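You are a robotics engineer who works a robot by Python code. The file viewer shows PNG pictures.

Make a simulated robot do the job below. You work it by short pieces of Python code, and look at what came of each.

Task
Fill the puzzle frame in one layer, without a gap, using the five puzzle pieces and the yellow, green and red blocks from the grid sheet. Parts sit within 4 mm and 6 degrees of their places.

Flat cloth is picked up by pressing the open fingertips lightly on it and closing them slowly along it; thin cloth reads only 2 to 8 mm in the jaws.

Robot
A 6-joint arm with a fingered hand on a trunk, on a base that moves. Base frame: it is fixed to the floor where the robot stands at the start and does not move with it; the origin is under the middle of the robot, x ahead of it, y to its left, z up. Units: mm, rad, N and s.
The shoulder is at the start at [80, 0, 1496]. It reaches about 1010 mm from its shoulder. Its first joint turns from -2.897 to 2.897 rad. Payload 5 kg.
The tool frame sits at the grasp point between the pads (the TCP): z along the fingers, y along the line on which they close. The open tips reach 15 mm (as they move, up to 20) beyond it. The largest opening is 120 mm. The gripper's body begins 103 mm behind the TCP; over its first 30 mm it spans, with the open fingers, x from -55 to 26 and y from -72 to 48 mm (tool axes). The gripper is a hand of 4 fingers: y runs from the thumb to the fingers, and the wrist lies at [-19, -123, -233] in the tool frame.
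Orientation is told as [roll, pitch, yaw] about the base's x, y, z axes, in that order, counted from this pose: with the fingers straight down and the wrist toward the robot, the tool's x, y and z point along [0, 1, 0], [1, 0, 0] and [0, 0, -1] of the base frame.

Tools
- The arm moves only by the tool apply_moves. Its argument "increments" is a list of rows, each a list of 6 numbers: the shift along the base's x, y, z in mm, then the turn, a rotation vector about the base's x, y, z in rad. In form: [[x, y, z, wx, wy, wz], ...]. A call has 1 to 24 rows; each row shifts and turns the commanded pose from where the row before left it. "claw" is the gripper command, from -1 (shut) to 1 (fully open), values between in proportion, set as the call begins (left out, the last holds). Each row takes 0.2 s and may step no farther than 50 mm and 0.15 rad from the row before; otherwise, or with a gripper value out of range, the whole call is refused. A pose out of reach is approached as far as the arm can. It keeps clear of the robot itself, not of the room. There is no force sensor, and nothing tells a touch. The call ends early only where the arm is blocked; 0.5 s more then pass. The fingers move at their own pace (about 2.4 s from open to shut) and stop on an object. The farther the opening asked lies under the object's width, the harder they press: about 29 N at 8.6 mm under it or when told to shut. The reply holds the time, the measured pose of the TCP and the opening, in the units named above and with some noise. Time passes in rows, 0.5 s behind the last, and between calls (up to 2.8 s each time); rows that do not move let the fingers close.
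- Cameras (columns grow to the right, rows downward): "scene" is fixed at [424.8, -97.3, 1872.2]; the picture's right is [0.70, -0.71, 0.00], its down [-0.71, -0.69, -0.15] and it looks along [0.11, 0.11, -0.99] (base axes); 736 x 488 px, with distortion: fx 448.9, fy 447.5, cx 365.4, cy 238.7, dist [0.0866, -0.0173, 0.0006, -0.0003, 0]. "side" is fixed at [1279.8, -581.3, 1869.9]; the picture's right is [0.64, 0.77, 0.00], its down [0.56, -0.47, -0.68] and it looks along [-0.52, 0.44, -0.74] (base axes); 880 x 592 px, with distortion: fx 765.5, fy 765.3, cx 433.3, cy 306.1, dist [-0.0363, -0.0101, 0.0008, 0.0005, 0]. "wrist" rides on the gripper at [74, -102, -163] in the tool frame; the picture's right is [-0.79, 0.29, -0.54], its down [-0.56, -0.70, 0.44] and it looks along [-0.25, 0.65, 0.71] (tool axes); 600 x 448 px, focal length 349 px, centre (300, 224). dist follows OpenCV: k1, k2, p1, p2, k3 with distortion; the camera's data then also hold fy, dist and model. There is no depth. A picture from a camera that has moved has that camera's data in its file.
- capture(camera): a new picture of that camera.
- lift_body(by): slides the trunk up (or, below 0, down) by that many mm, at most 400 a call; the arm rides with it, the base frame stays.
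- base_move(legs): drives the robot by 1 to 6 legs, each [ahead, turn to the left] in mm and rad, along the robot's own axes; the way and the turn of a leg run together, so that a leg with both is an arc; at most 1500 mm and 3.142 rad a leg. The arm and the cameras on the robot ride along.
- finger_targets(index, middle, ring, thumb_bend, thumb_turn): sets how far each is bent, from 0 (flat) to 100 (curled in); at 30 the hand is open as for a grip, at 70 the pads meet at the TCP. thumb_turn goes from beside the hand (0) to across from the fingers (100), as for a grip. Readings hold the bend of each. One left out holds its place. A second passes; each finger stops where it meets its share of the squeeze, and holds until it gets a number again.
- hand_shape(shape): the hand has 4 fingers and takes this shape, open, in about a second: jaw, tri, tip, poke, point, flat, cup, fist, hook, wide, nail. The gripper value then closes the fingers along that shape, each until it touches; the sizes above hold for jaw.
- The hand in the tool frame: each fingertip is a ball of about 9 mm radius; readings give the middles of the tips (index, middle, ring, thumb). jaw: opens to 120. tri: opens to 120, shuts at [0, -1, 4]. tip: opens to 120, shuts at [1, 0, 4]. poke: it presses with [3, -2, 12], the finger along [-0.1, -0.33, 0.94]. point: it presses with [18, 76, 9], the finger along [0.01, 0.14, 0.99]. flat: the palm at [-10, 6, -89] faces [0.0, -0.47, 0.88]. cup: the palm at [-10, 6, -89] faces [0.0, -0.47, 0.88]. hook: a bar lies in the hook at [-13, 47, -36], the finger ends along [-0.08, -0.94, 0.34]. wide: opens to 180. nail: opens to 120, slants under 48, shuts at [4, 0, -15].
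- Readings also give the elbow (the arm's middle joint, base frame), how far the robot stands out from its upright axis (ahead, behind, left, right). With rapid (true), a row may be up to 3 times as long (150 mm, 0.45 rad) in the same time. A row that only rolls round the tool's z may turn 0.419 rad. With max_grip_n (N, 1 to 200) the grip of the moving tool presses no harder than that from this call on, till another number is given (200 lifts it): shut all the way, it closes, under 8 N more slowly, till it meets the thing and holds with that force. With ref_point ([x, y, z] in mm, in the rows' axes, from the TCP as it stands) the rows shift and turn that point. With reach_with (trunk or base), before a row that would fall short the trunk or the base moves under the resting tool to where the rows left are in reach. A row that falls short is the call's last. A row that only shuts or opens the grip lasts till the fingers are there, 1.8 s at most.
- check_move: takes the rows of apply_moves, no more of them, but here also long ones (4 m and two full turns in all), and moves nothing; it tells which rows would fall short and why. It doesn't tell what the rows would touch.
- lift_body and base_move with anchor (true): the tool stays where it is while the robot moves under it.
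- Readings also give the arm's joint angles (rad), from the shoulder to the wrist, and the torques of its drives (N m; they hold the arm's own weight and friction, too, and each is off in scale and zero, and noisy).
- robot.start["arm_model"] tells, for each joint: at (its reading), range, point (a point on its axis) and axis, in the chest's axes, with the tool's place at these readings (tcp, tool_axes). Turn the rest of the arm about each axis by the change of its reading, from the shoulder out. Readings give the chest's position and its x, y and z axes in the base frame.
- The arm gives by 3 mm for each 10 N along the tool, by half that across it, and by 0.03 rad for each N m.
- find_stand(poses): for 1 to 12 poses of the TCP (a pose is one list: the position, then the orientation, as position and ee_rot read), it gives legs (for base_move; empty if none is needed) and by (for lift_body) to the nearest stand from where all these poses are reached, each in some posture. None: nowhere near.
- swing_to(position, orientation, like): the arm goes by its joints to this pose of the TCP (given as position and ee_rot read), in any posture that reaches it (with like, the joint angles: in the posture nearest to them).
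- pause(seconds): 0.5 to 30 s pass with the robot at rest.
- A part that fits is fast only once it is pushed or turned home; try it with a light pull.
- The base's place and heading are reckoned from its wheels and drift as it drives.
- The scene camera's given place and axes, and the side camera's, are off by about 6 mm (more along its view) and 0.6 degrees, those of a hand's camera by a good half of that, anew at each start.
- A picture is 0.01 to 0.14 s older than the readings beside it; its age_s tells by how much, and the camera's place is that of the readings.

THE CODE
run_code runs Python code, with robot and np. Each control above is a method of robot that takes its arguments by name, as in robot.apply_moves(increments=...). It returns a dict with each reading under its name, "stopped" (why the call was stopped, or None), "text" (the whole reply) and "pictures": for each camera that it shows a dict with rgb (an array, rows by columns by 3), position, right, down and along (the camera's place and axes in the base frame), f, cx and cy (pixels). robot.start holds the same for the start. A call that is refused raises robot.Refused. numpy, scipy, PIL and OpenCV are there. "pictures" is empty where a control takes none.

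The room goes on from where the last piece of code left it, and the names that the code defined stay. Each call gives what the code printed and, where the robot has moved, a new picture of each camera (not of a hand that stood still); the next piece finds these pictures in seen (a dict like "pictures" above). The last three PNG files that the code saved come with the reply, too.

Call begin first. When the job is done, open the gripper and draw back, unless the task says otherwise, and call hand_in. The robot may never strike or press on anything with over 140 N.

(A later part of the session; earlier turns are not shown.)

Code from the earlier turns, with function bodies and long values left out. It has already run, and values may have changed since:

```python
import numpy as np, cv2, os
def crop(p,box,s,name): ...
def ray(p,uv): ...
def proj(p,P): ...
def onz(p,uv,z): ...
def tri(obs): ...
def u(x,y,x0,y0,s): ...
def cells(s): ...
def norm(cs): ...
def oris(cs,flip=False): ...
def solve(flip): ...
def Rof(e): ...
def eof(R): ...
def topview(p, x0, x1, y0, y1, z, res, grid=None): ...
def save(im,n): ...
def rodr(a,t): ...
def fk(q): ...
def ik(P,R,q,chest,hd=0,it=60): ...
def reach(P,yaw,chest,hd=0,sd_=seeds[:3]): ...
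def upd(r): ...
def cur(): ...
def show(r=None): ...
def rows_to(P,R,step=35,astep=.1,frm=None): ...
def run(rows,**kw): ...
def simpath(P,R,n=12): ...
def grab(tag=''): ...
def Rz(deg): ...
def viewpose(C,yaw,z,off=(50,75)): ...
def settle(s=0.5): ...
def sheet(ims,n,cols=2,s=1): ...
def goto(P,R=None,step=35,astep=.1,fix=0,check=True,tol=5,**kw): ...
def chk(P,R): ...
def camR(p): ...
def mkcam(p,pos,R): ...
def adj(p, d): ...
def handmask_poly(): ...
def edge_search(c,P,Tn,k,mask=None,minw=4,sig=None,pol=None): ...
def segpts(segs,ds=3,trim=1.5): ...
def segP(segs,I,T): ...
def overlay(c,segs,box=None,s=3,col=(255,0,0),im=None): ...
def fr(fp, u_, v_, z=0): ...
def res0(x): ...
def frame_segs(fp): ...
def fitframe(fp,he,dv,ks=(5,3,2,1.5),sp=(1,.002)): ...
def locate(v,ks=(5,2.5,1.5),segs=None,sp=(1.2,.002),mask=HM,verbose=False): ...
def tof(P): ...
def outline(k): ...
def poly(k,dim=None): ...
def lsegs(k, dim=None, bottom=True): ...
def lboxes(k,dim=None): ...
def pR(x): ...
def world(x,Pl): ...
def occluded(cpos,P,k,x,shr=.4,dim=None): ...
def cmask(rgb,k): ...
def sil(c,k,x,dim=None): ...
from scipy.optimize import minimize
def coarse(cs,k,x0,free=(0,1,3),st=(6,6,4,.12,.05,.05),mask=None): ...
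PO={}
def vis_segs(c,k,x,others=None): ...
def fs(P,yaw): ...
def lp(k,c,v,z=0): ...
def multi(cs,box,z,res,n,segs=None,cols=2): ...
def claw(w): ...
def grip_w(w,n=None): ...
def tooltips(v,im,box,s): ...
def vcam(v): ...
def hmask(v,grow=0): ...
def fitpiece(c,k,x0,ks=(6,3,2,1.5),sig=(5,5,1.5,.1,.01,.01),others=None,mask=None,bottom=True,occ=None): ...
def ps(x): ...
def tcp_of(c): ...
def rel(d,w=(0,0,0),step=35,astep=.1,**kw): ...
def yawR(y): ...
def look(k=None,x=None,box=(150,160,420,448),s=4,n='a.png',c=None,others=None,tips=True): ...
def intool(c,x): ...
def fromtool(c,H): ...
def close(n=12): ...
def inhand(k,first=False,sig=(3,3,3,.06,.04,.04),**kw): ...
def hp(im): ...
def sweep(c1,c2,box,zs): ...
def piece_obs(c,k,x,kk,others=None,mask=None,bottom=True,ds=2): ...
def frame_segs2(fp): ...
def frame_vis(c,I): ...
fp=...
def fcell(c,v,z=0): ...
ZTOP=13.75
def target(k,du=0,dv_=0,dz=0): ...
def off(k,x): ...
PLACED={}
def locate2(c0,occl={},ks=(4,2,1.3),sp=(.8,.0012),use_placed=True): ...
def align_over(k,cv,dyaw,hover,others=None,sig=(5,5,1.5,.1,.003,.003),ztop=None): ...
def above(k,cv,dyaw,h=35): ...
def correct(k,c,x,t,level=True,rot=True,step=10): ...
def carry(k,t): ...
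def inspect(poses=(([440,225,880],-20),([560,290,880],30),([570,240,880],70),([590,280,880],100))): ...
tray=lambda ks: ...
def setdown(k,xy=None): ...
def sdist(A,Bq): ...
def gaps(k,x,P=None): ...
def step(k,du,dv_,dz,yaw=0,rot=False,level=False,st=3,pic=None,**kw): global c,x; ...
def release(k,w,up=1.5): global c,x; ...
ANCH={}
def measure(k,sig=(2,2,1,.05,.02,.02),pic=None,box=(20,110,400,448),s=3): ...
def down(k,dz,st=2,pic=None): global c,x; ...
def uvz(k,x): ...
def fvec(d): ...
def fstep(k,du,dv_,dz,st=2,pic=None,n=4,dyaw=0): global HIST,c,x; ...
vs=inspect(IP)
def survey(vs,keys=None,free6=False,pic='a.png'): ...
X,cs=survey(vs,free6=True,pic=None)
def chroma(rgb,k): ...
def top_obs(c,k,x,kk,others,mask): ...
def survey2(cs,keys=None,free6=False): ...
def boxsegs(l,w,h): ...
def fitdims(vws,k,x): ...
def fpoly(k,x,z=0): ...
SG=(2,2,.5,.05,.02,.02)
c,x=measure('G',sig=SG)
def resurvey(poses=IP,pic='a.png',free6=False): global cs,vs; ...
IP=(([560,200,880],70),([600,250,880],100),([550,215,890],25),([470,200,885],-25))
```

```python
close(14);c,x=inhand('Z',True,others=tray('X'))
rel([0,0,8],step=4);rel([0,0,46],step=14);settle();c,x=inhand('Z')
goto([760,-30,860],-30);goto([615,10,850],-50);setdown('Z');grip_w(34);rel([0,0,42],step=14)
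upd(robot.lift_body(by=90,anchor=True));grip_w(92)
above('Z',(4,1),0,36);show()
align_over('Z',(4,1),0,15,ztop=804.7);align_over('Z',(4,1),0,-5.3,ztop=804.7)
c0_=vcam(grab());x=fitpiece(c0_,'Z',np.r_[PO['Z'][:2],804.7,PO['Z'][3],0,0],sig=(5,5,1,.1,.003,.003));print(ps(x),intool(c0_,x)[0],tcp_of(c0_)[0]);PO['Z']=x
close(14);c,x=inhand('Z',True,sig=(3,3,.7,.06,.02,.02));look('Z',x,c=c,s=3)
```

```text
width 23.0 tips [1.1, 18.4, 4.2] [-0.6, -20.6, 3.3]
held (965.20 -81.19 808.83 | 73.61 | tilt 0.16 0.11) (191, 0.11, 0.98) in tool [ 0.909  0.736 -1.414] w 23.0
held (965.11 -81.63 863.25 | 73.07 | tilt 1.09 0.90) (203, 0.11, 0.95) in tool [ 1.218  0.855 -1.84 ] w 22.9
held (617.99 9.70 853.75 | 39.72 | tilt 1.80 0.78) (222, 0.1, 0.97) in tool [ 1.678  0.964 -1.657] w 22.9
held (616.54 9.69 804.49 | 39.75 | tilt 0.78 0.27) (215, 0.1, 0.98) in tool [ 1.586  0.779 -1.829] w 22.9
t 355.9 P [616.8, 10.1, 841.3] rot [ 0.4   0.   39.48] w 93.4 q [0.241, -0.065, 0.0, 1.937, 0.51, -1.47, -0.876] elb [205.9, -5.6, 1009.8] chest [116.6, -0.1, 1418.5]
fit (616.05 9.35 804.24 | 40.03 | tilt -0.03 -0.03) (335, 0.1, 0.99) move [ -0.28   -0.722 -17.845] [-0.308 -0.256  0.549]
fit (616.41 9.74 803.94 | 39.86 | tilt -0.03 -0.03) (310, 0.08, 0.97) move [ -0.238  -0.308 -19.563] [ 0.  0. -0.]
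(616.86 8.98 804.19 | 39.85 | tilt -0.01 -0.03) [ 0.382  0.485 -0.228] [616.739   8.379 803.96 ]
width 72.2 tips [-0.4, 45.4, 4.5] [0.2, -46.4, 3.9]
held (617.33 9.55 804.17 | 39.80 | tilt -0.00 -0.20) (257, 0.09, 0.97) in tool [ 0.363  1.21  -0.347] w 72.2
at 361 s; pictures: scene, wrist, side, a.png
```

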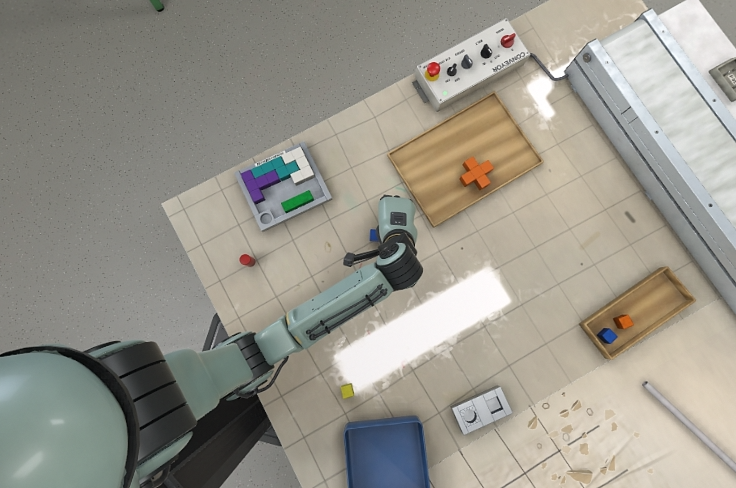

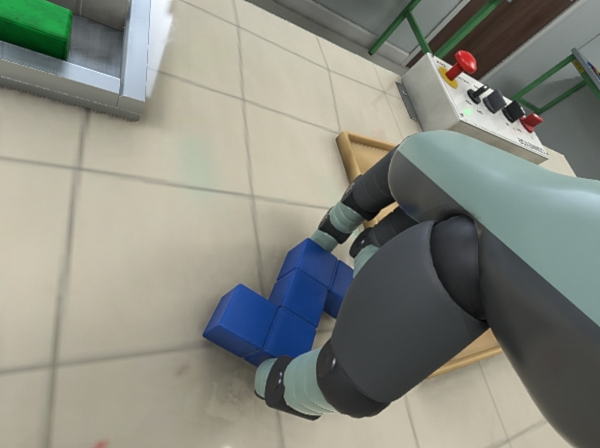

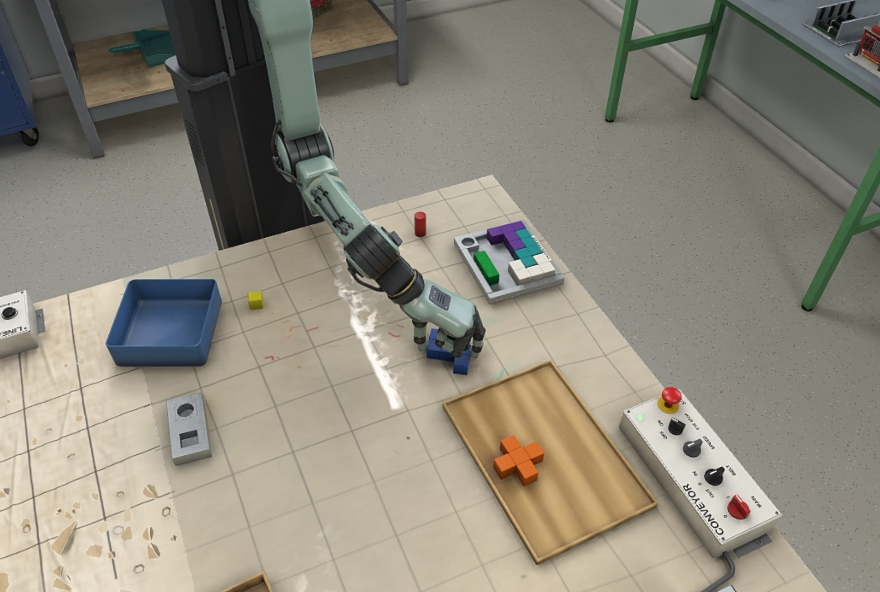

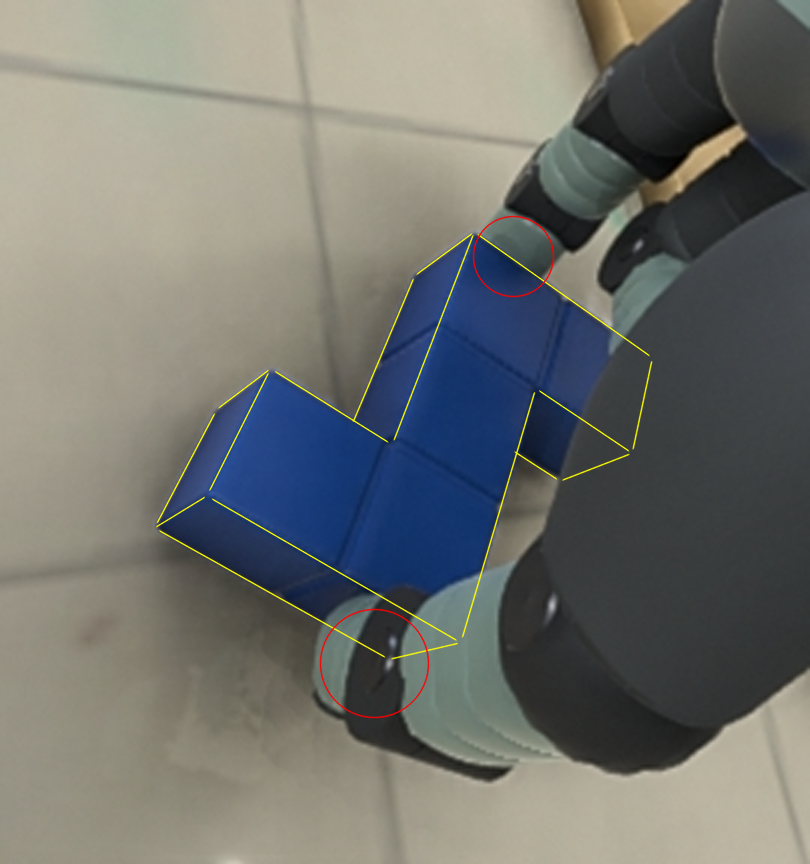

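```python
def best(k,wallbonus=.5):
    def f(y):
        t=target(k,y[0],y[1]);t[3]+=np.radians(y[2]);g=gaps(k,t);v=np.array([b+(wallbonus if a in('c0','c5','r0','r4') else 0) for a,b in g.items()]);return np.log(np.exp(-v*6).sum())/6
    o=minimize(f,[0,0,0],method='Nelder-Mead',options=dict(initial_simplex=np.vstack([np.zeros(3),np.eye(3)*.5]),xatol=.03,fatol=.005));t=target(k,*o.x[:2]);t[3]+=np.radians(o.x[2]);print(o.x,gaps(k,t));return o.x
bz=best('Z')
rel([0,0,8],step=4);rel([0,0,44],step=14);settle();c,x=inhand('Z',sig=(3,3,.7,.06,.03,.03));ANCH['Z']=-.6
goto([600,130,856],0,step=25,astep=.08)
carry('Z',target('Z',bz[0],bz[1],40));show();c,x=measure('Z')
step('Z',bz[0],bz[1],32,yaw=bz[2],rot=True,level=True,st=5);HIST=[uvz('Z',x)]
fstep('Z',bz[0],bz[1],29.5);fstep('Z',bz[0],bz[1],27,pic='a.png')
```

```text
[-0.138 -0.214  0.411] {'c5': 1.08, 'r4': 0.96, 'T': 2.3, 'N': 1.52, 'U': 1.64, 'G': 1.57}
held (617.08 9.86 856.01 | 39.78 | tilt -0.04 -0.31) (245, 0.11, 0.97) in tool [ 0.305  1.295 -0.144] w 72.3
t 367.4 P [534.1, 224.2, 851.1] rot [  0.46   0.29 -19.48] w 72.2 q [-0.845, -0.113, 0.0, 2.019, -0.583, -1.616, 1.072] elb [190.8, -4.3, 1008.1] chest [116.6, -0.1, 1418.5]
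Z du -2.02 dv -0.48 dz 38.75 yaw -0.07 tilt 1.06 0.01 (254, 0.08, 0.97) frame (165, 538, 0.12) [1.2 0.3 1.3] tool raw [ 0.24  1.2  -0.17]
Z du 0.51 dv -0.23 dz 31.96 yaw 0.42 tilt -0.02 -0.23 (251, 0.08, 0.96) frame (161, 529, 0.14) [ 1.7  0.8 -0.7] tool raw [ 0.24  1.18 -0.18]
   gaps {'c5': 0.33, 'r4': 0.93, 'T': 2.87, 'N': 1.55, 'U': 0.96, 'G': 2.32} tcp z 844.5
Z du -0.15 dv -1.03 dz 29.79 yaw 0.40 tilt 0.11 -0.35 (250, 0.09, 0.96) frame (162, 527, 0.14) [1.  0.6 0.1] tool raw [ 0.24  1.2  -0.1 ]
   gaps {'c5': 0.94, 'r4': 0.19, 'T': 2.98, 'N': 2.28, 'U': 1.57, 'G': 1.7} tcp z 842.4 w 72.2
Z du 0.01 dv -0.85 dz 27.16 yaw 0.43 tilt 0.12 -0.32 (253, 0.08, 0.98) frame (163, 531, 0.15) [0.3 0.5 0.2] tool raw [ 0.23  1.21 -0.1 ]
   gaps {'c5': 0.79, 'r4': 0.38, 'T': 2.92, 'N': 2.1, 'U': 1.43, 'G': 1.85} tcp z 839.7 w 72.2
at 371 s; pictures: scene, wrist, side, a.png
```

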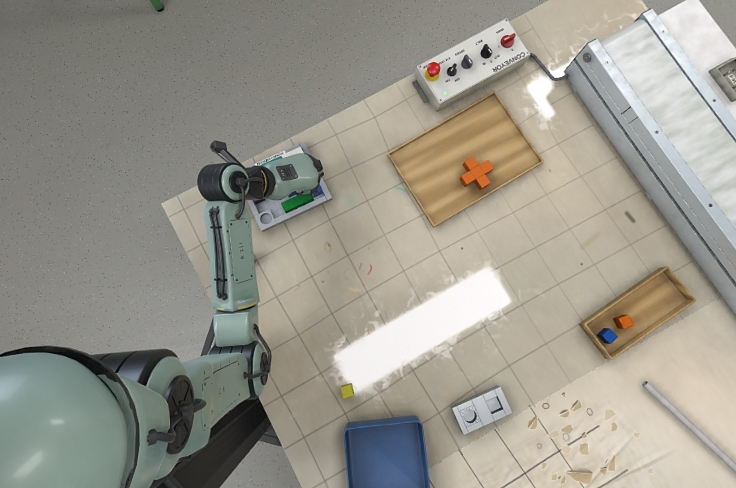

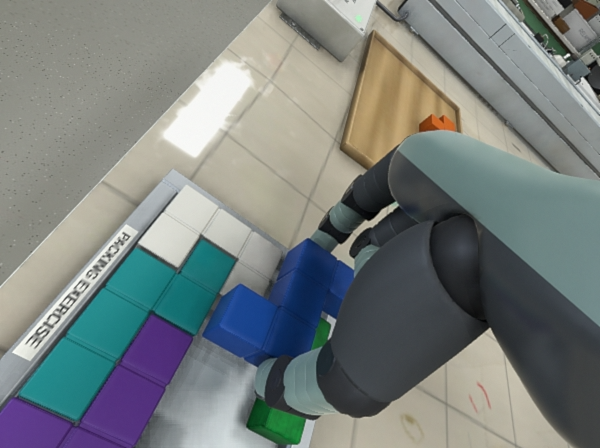

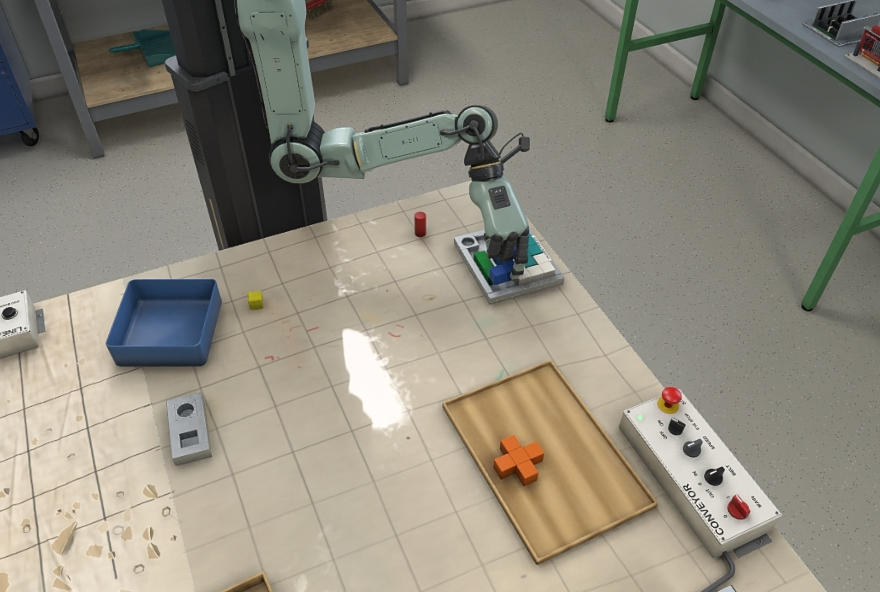

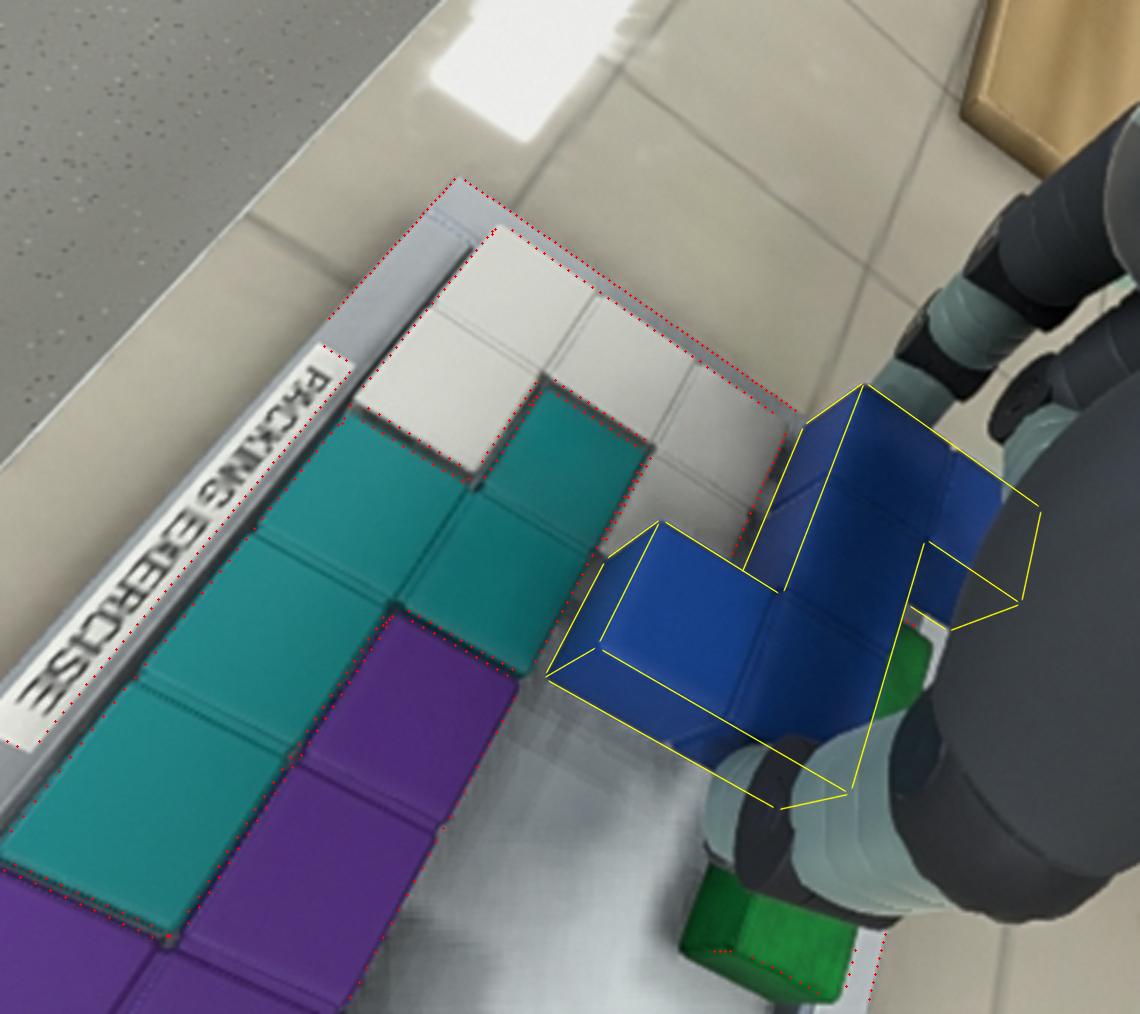

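```python
fstep('Z',-.2,-.5,21.5)
if uvz('Z',x)[2]<23:
    fstep('Z',-.2,-.1,14,st=3)
    if uvz('Z',x)[2]<15.5: fstep('Z',-.1,-.1,4.2,pic='a.png')
```

```text
Z du 0.98 dv -1.02 dz 22.06 yaw 0.43 tilt 0.14 -0.40 (258, 0.08, 0.97) frame (163, 532, 0.15) [ 0.5  0.5 -0.1] tool raw [ 0.24  1.15 -0.19]
   gaps {'c5': -0.23, 'r4': 0.22, 'T': 3.75, 'N': 2.27, 'U': 0.42, 'G': 1.84} tcp z 834.6 w 72.2
Z du 0.32 dv -0.47 dz 14.75 yaw 0.46 tilt 0.01 -0.33 (199, 0.08, 0.97) frame (107, 479, 0.15) [0.8 0.7 0.4] tool raw [ 0.22  1.16 -0.27]
   gaps {'c5': 0.45, 'r4': 0.72, 'T': 2.9, 'N': 1.78, 'U': 1.12, 'G': 2.18} tcp z 827.3 w 72.2
Z du -0.72 dv 0.39 dz 4.52 yaw 0.45 tilt -0.24 0.35 (142, 0.09, 0.98) frame (105, 478, 0.15) [ 0.9  0.  -0.1] tool raw [ 0.56  0.96 -0.67]
   gaps {'c5': 1.78, 'r4': 1.47, 'T': 1.46, 'N': 1.02, 'U': 1.11, 'G': 0.85} tcp z 816.9 w 72.2
at 376 s; pictures: scene, wrist, side, a.png
```

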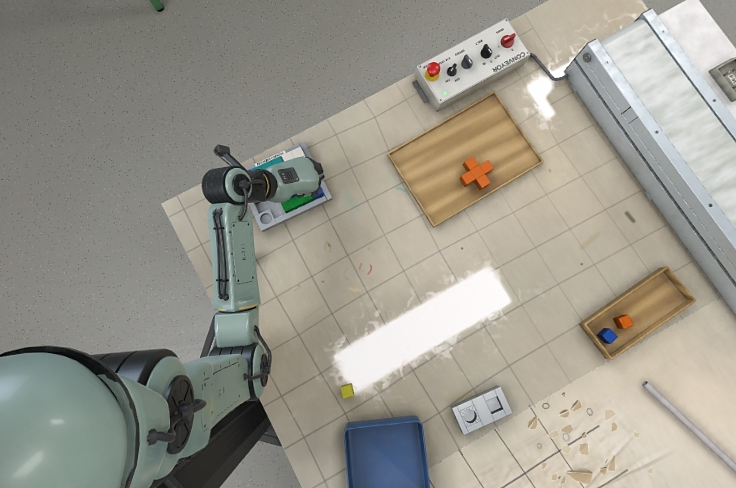

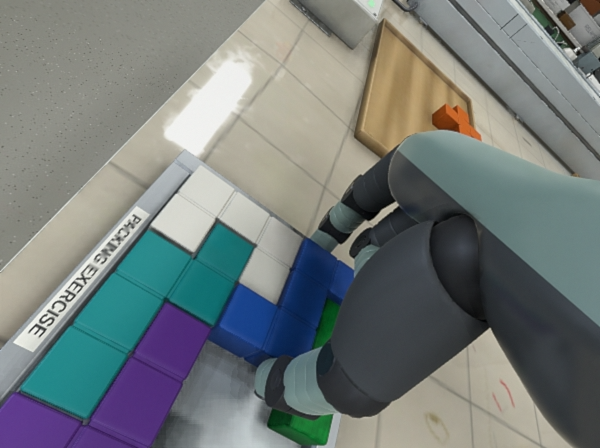

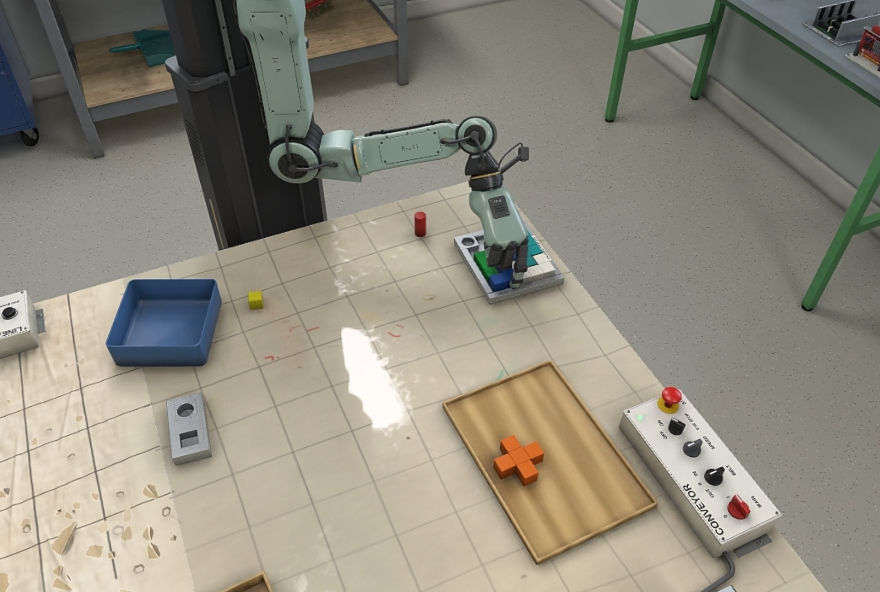

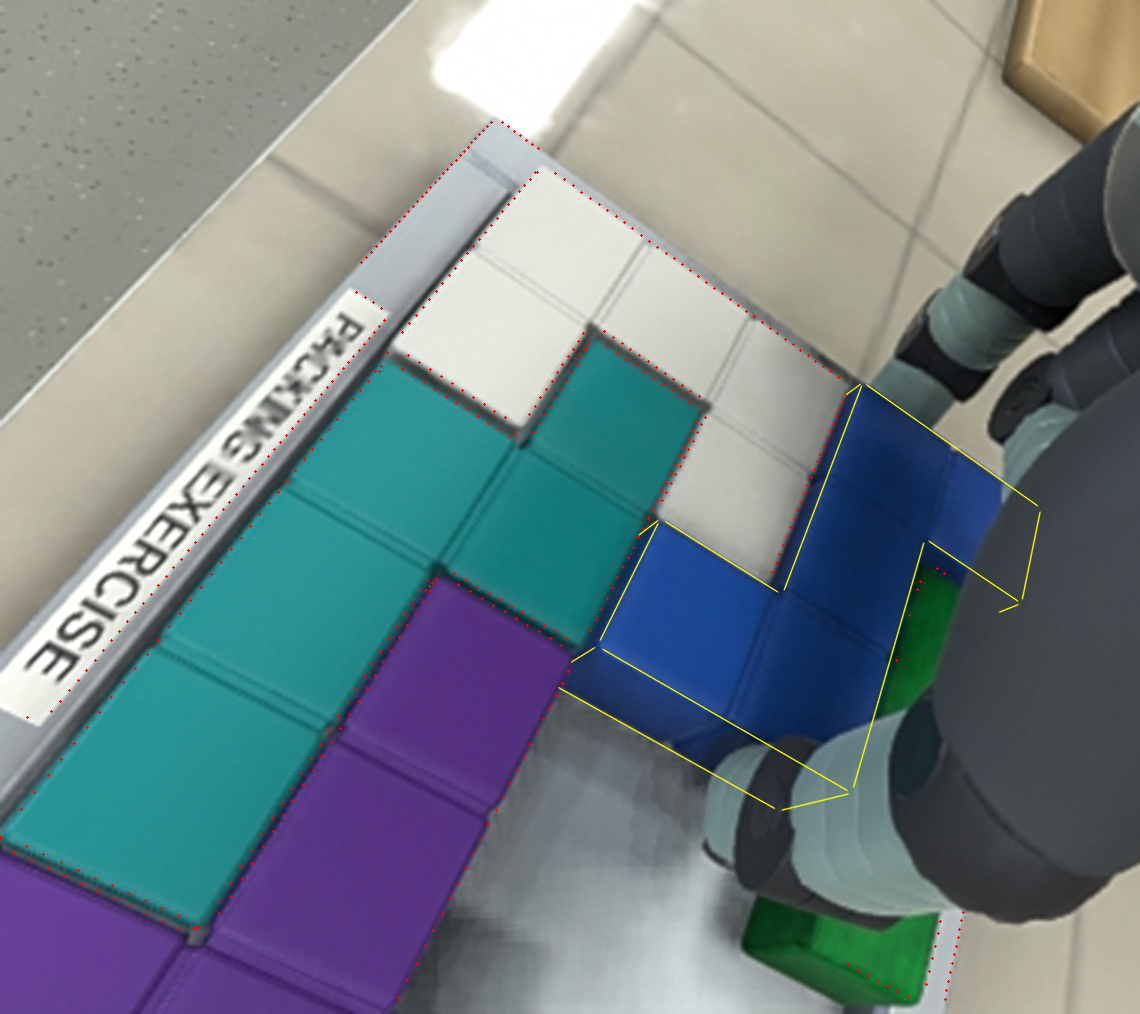

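```python
HIST=HIST[-1:]
fstep('Z',.4,0,4.0)
del ANCH['Z']
release('Z',85,up=0);grip_w(36,12)
IP=(([470,200,885],-25),([550,215,890],25),([560,200,880],70),([600,250,880],95))
resurvey(IP)
```

```text
Z du 0.34 dv 0.13 dz 4.06 yaw 0.56 tilt -0.39 0.55 (146, 0.07, 0.97) frame (108, 479, 0.14) [0.2 0.5 0.3] tool raw [ 0.66  0.89 -0.73]
   gaps {'c5': 0.74, 'r4': 1.17, 'T': 2.34, 'N': 1.38, 'U': 1.36, 'G': 1.85} tcp z 816.5 w 72.3
Z du -0.17 dv 1.35 dz 1.94 yaw 1.03 tilt 1.30 2.78 (140, 0.22, 0.96) frame (106, 491, 0.13) [0.1 0.5 0.3] tool raw [1.8  0.35 1.36]
cam corr [[0.3, -0.4, -0.0], [-0.3, 0.2, -0.0], [-0.2, -0.2, 0.3], [-0.1, -0.1, 0.3]]
T du -0.40 dv -0.16 dz -0.10 yaw -0.15 tilt 0.00 0.00 bias 0.32 med 0.22 n 653
N du -0.75 dv -0.43 dz -0.10 yaw 0.28 tilt 0.00 0.00 bias -0.05 med 0.24 n 712
U du 0.20 dv 0.31 dz -0.10 yaw -0.23 tilt 0.00 0.00 bias -0.19 med 0.11 n 690
G du 1.41 dv -1.29 dz -0.10 yaw 0.16 tilt 0.00 0.00 bias -0.41 med 0.61 n 461
Z du -0.08 dv 0.03 dz -0.10 yaw 0.51 tilt 0.00 0.00 bias -0.41 med 0.17 n 678
T {'c0': 0.72, 'r0': 1.16, 'N': 0.94, 'Z': 2.15}
N {'r0': 1.4, 'T': 0.94, 'U': 0.77, 'Z': 1.28}
U {'c5': 0.87, 'r0': 0.66, 'N': 0.77, 'Z': 1.34}
G {'r4': -0.12, 'Z': 1.68}
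Z {'c5': 0.95, 'r4': 1.23, 'T': 2.15, 'N': 1.28, 'U': 1.34, 'G': 1.68}
at 392 s; pictures: scene, wrist, side, a.png
```

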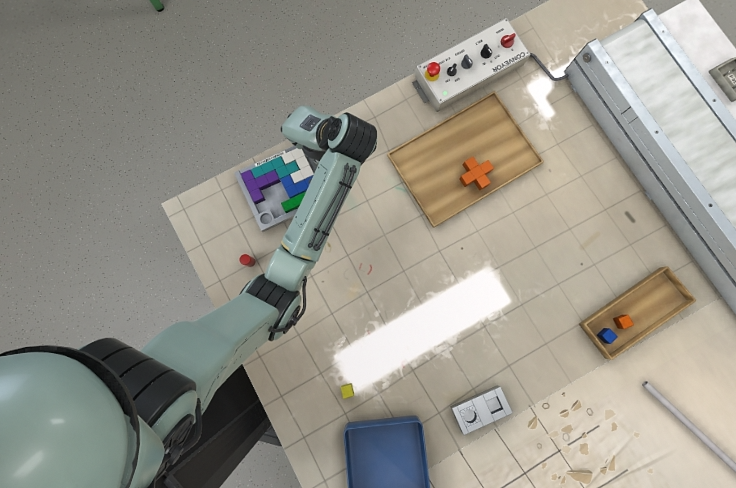

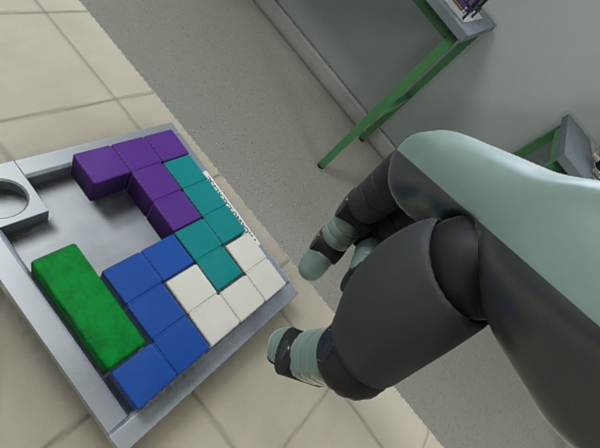

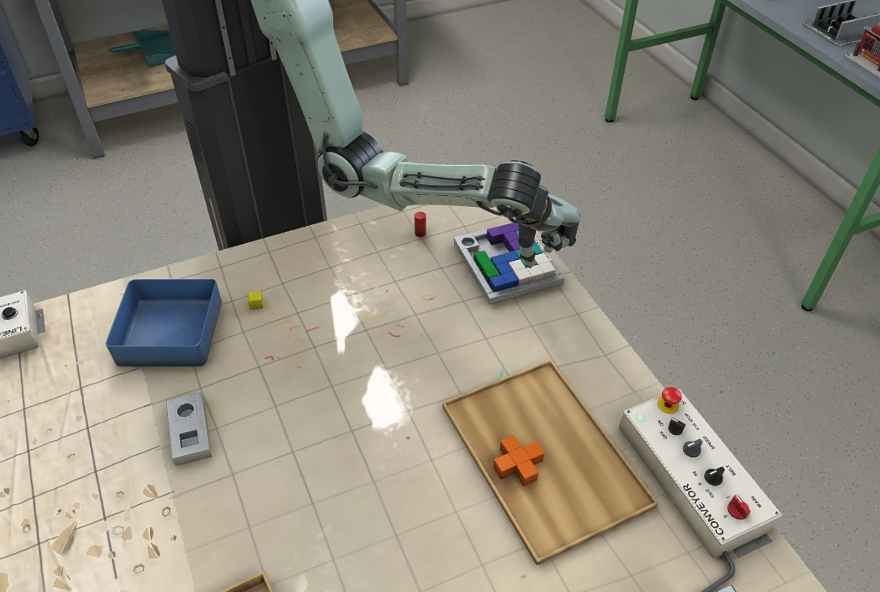

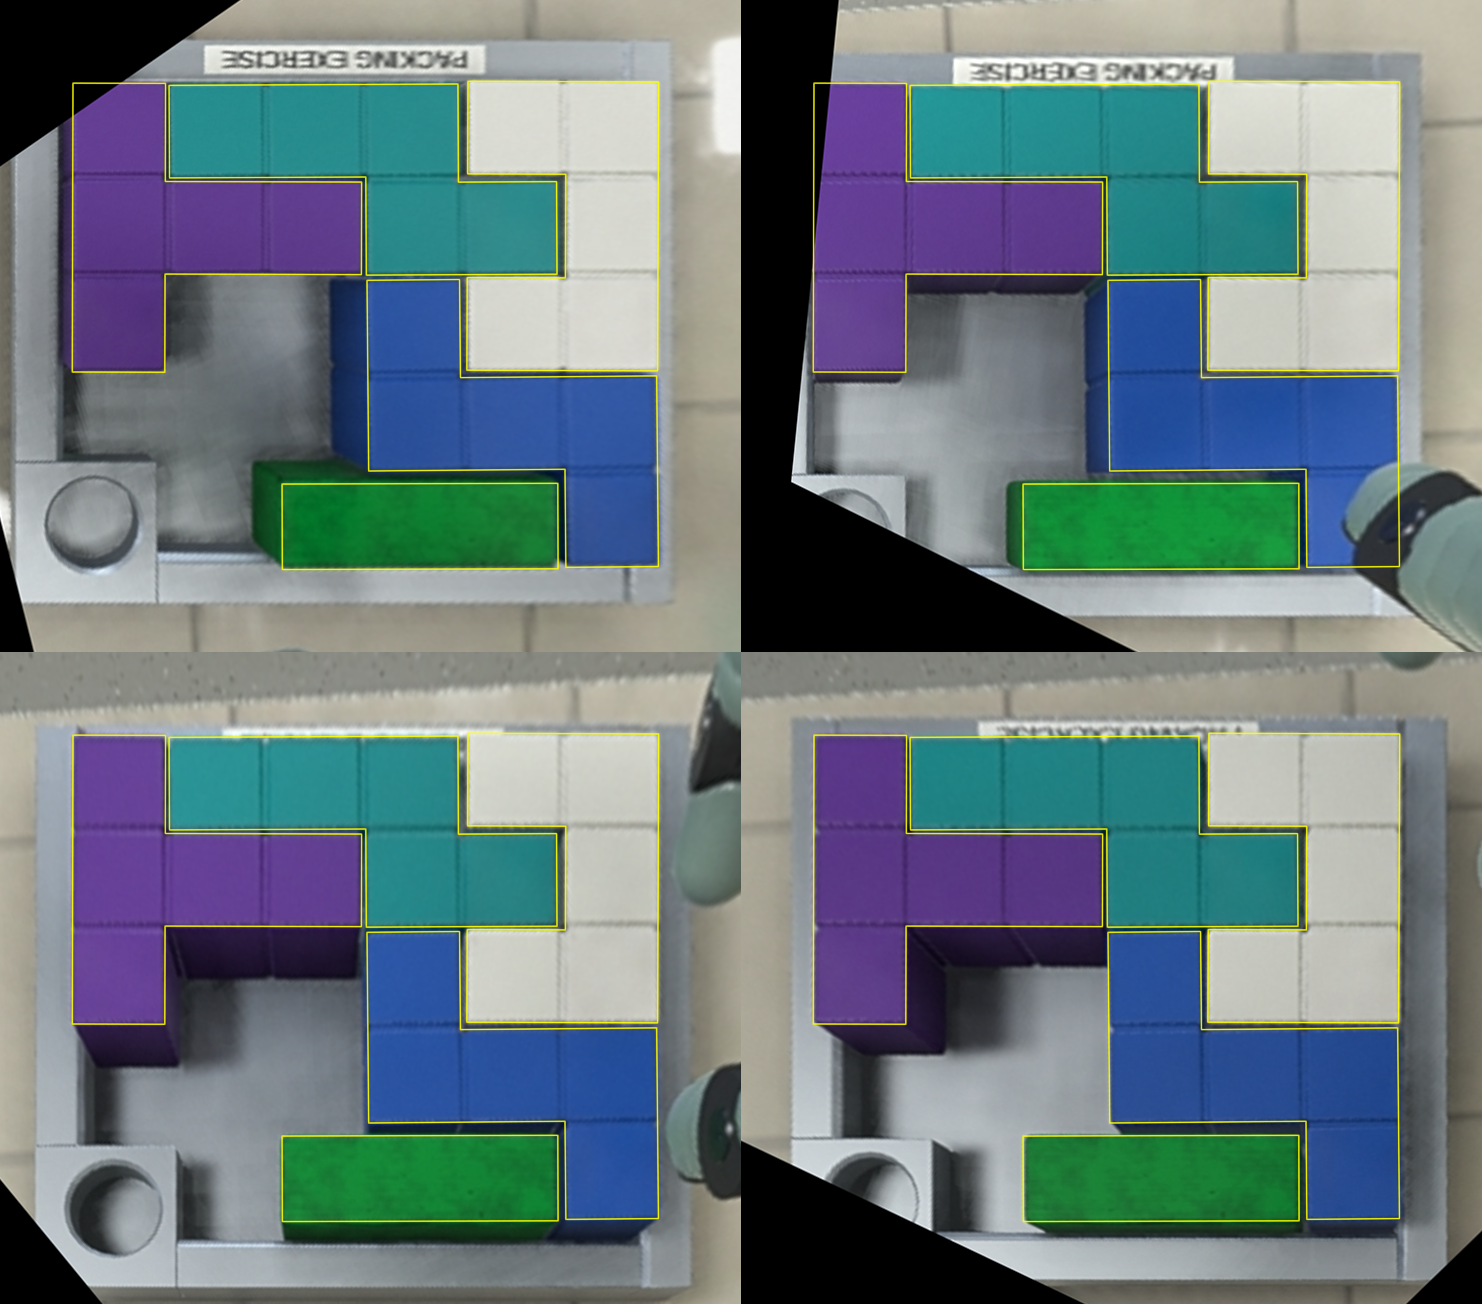

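```python
bx=best('X');print(fs(target('X',0,0,3)[:3],25.5),fs(target('X',0,0,40)[:3],25.5))
goto([680,100,890],30);goto([780,-40,880],30)
upd(robot.lift_body(by=-60,anchor=True));grip_w(56)
above('X',(1,1),45,38);show()
align_over('X',(1,1),45,15,ztop=808.8);align_over('X',(1,1),45,-6,ztop=808.8)
c0_=vcam(grab());x=fitpiece(c0_,'X',np.r_[PO['X'][:2],808.8,PO['X'][3],0,0],sig=(5,5,1,.1,.003,.003));print(ps(x),intool(c0_,x)[0],tcp_of(c0_)[0]);PO['X']=x
look('X',x,c=c0_,s=3)
close(14);c,x=inhand('X',True,sig=(3,3,.7,.06,.02,.02));look('X',x,c=c,s=3,n='b.png')
```

```text
[ 0.022  0.032 -0.02 ] {'c0': 1.25, 'r4': 1.1, 'blk': 1.18, 'T': 1.25, 'G': 3.05, 'Z': 1.29}
-100 0
t 402.1 P [866.0, -55.3, 846.1] rot [-0.34  0.17 30.42] w 55.3 q [0.225, 0.557, 0.0, 1.255, 0.435, -1.332, -0.757] elb [439.7, -57.2, 1035.7] chest [116.8, -0.6, 1361.8]
fit (864.78 -56.12 809.11 | -14.30 | tilt -0.10 -0.03) (294, 0.16, 0.99) move [ -0.363  -0.429 -17.762] [0. 0. 0.]
fit (864.65 -55.76 809.97 | -14.21 | tilt -0.08 -0.05) (246, 0.17, 0.98) move [  1.761   0.734 -20.757] [0. 0. 0.]
(865.91 -54.70 809.37 | -14.25 | tilt -0.07 -0.06) [-0.548 -0.873 -1.895] [866.389 -53.798 807.467]
width 37.5 tips [1.0, 24.9, 4.3] [-0.3, -28.4, 3.0]
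held (864.37 -54.30 810.75 | -14.31 | tilt -0.74 -0.66) (178, 0.1, 1.0) in tool [ 0.544 -1.965 -3.482] w 37.5
at 407 s; pictures: scene, wrist, side, a.png, b.png
```

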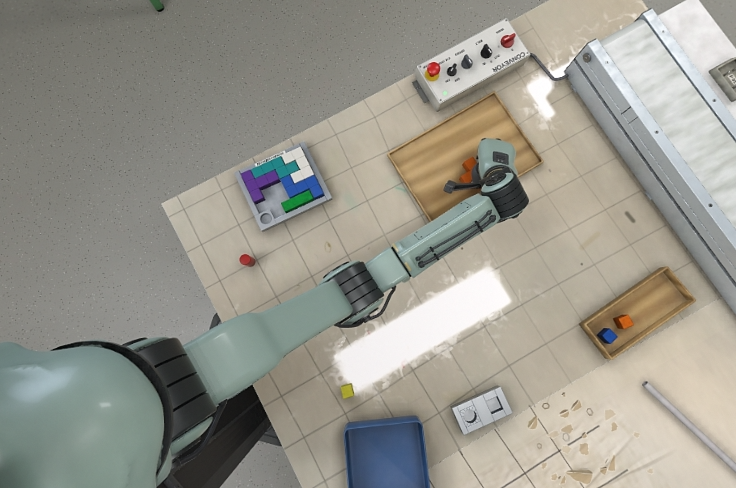

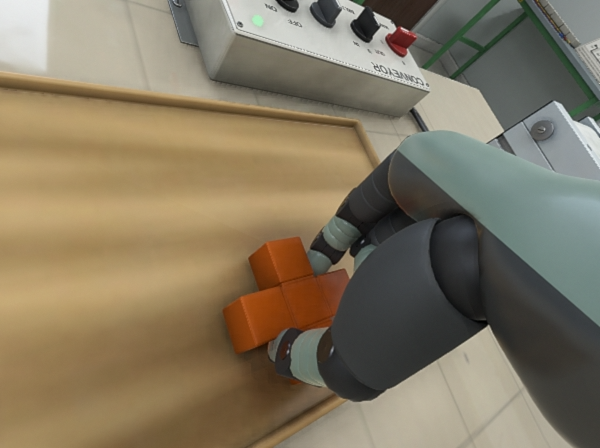

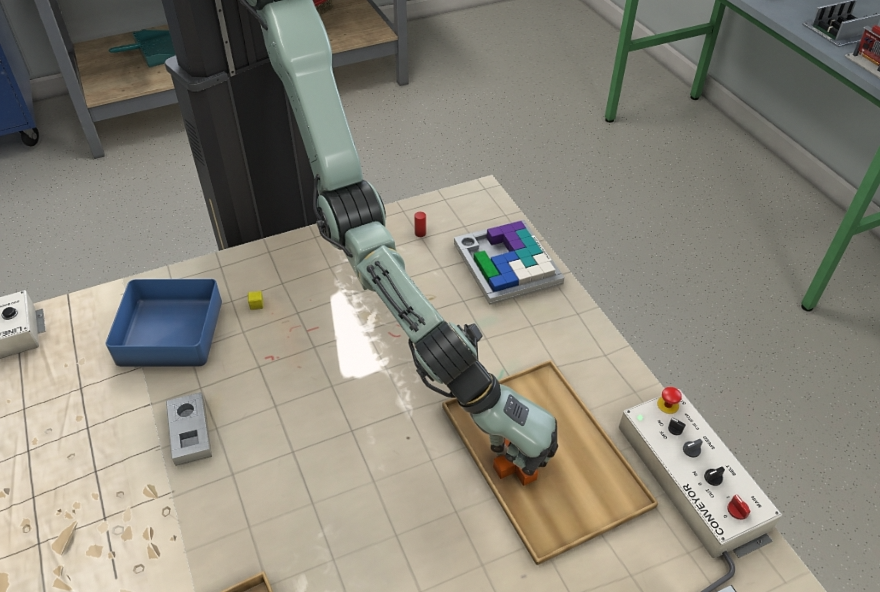

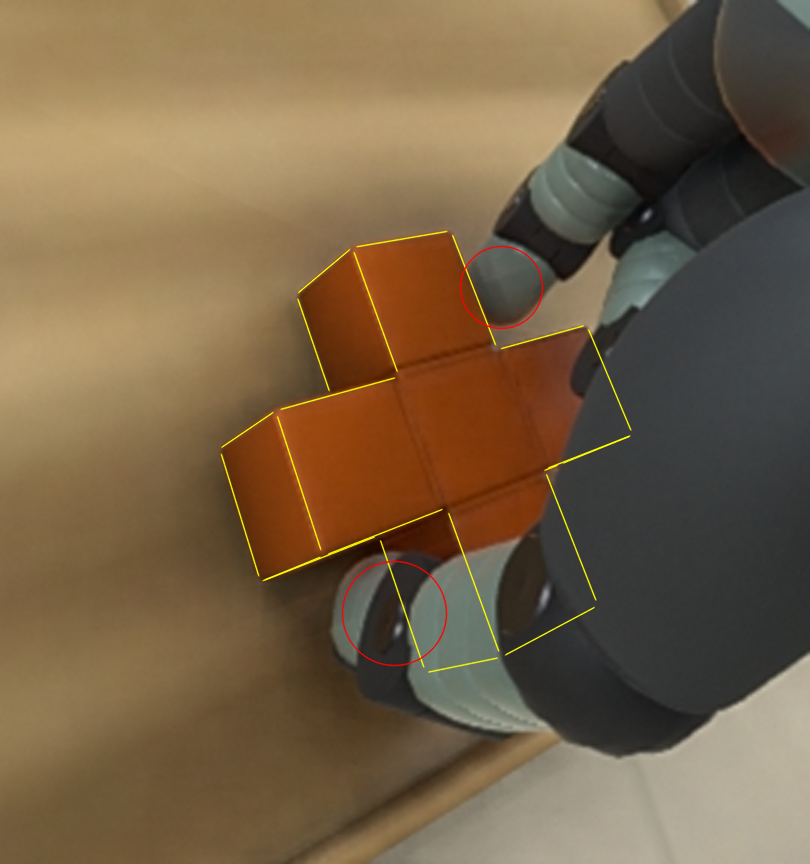

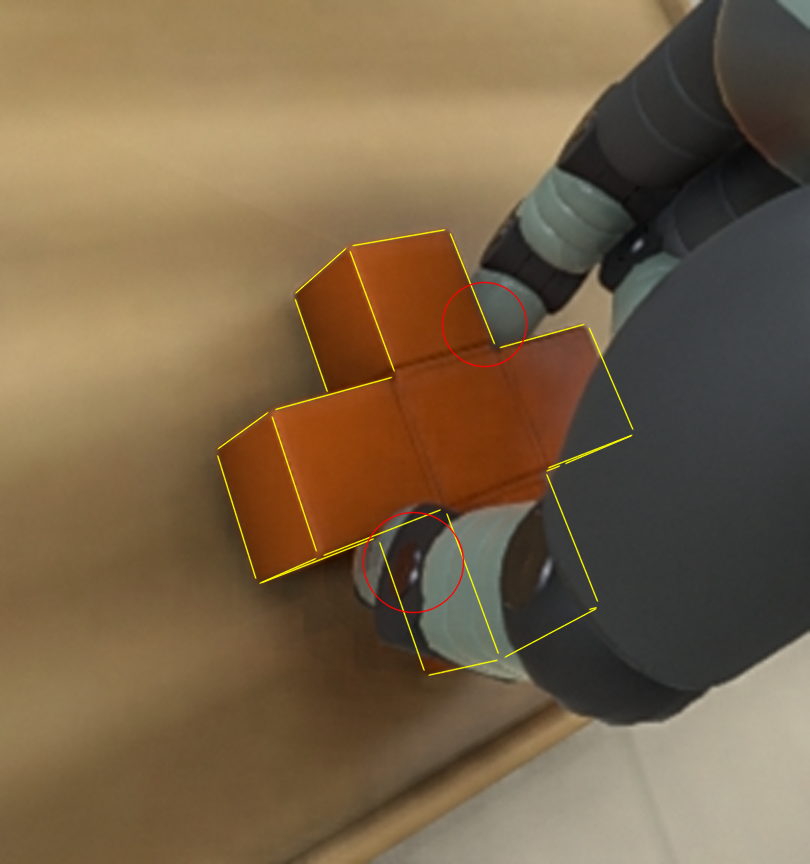

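```python
rel([0,0,8],step=4);rel([0,0,44],step=14);settle();c,x=inhand('X',sig=(3,3,.7,.06,.03,.03))
goto([640,150,860],25.5,step=25);settle();c,x=inhand('X',sig=(3,3,.7,.06,.03,.03));look('X',x,c=c,s=3)
t=target('X')[:3]
for dz in (40,20,2): print(dz,chk(t+[0,0,dz],25.5),simpath(t+[0,0,dz],yawR(25.5)),fs(t+[0,0,dz],25.5))
show()
```

```text
held (862.80 -55.66 862.70 | -14.59 | tilt -0.29 -0.44) (194, 0.1, 0.99) in tool [ 0.649 -2.493 -3.057] w 35.6
held (636.16 149.17 863.10 | -19.57 | tilt -0.09 -0.35) (185, 0.09, 1.0) in tool [ 0.711 -2.361 -2.95 ] w 35.7
40 None (np.True_, np.float64(0.22), 953, np.float64(0.07), array([-0.832, -0.281,  0.   ,  2.342, -0.23 , -1.455,  0.34 ])) 0
20 None (np.True_, np.float64(0.27), 953, np.float64(0.07), array([-0.832, -0.3  ,  0.   ,  2.295, -0.232, -1.39 ,  0.356])) 0
2 None (np.True_, np.float64(0.31), 953, np.float64(0.07), array([-0.832, -0.314,  0.   ,  2.25 , -0.235, -1.333,  0.37 ])) 0
t 413.5 P [638.4, 150.0, 859.8] rot [ 0.   0.  25.5] w 35.7 q [-0.234, -0.009, 0.0, 2.108, 0.129, -1.464, -0.183] elb [233.6, 7.0, 954.7] chest [117.1, -0.6, 1361.7]
at 413 s; pictures: scene, wrist, side, a.png
```

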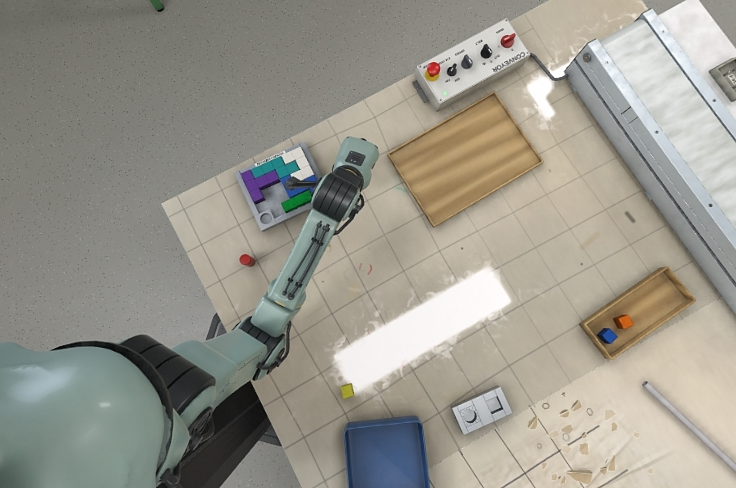

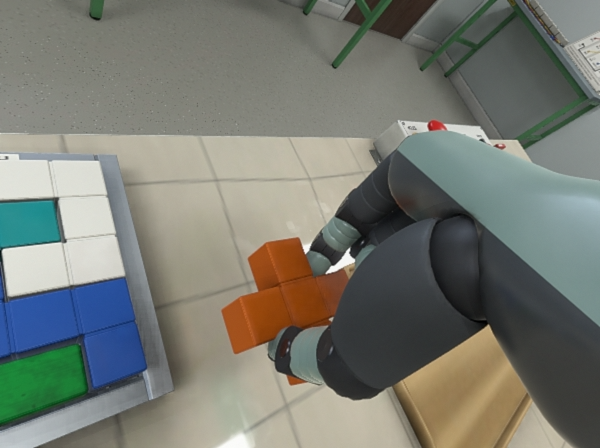

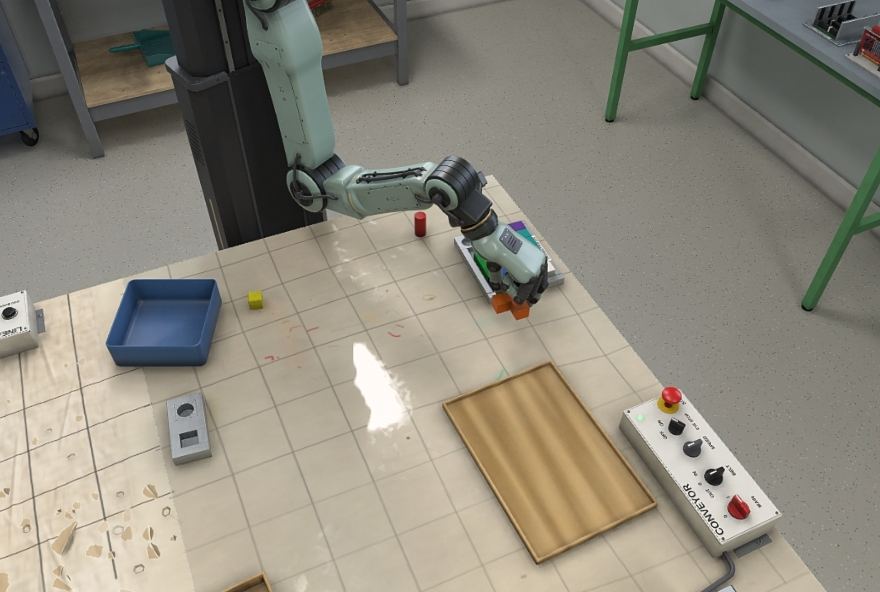

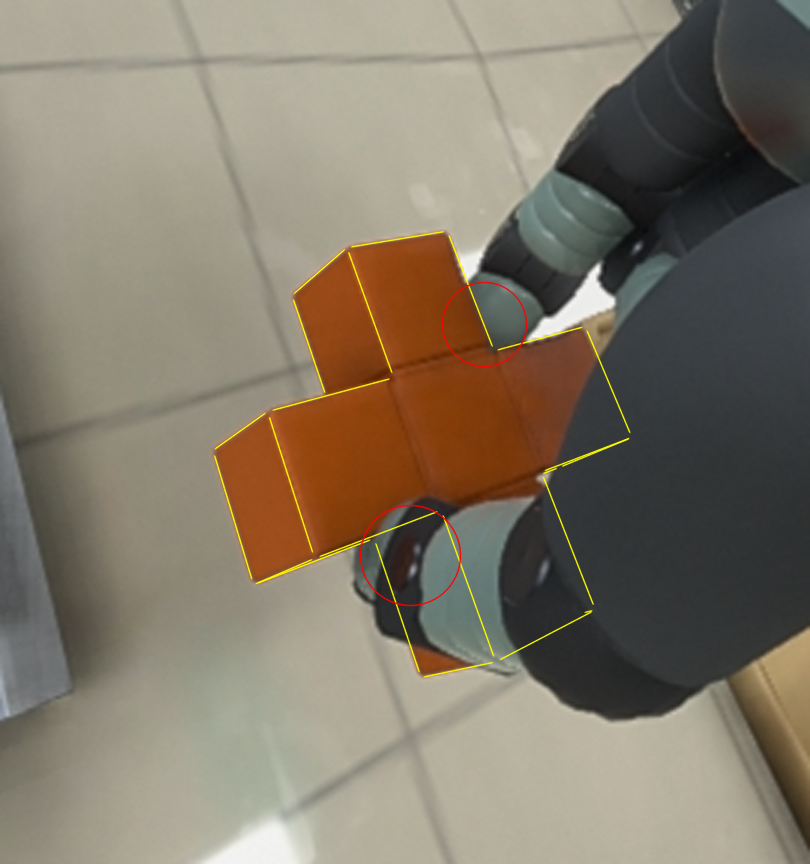

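```python
ANCH['X']=-2.3
carry('X',target('X',0,0,40));c,x=measure('X')
step('X',0,0,33,rot=True,level=False,st=5);HIST=[uvz('X',x)]
fstep('X',0,0,31);fstep('X',0,0,29);fstep('X',0,0,27,pic='a.png')
```

```text
X du 1.70 dv 0.91 dz 39.03 yaw -0.23 tilt -0.09 -0.18 (185, 0.1, 1.0) frame (240, 475, 0.1) [0.9 0.3 0.5] tool raw [ 1.25 -2.58 -3.44]
X du -0.84 dv 0.31 dz 33.25 yaw -0.26 tilt -0.12 -0.01 (185, 0.11, 1.0) frame (241, 473, 0.1) [0.1 0.7 0.5] tool raw [ 1.22 -2.54 -3.49]
   gaps {'c0': 0.34, 'r4': 1.27, 'blk': 0.17, 'T': 0.99, 'G': 3.11, 'Z': 2.09} tcp z 843.6
X du 0.14 dv -0.07 dz 31.64 yaw -0.27 tilt -0.06 0.02 (184, 0.11, 1.0) frame (228, 465, 0.09) [-0.3 -0.6 -0.1] tool raw [ 1.19 -2.54 -3.5 ]
   gaps {'c0': 1.31, 'r4': 0.92, 'blk': 1.11, 'T': 1.33, 'G': 2.75, 'Z': 1.12} tcp z 842.0 w 35.7
X du 0.11 dv -0.04 dz 30.46 yaw -0.30 tilt -0.11 0.04 (184, 0.11, 1.0) frame (227, 463, 0.09) [0.6 0.2 0.1] tool raw [ 1.21 -2.59 -3.6 ]
   gaps {'c0': 1.26, 'r4': 0.92, 'blk': 1.07, 'T': 1.3, 'G': 2.74, 'Z': 1.15} tcp z 840.8 w 35.7
X du 0.15 dv 0.06 dz 27.51 yaw -0.32 tilt -0.21 0.06 (183, 0.11, 1.0) frame (223, 464, 0.09) [-0.5 -0.1 -0.6] tool raw [ 1.24 -2.65 -3.73]
   gaps {'c0': 1.29, 'r4': 0.97, 'blk': 1.09, 'T': 1.23, 'G': 2.79, 'Z': 1.12} tcp z 837.8 w 35.7
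at 421 s; pictures: scene, wrist, side, a.png
```

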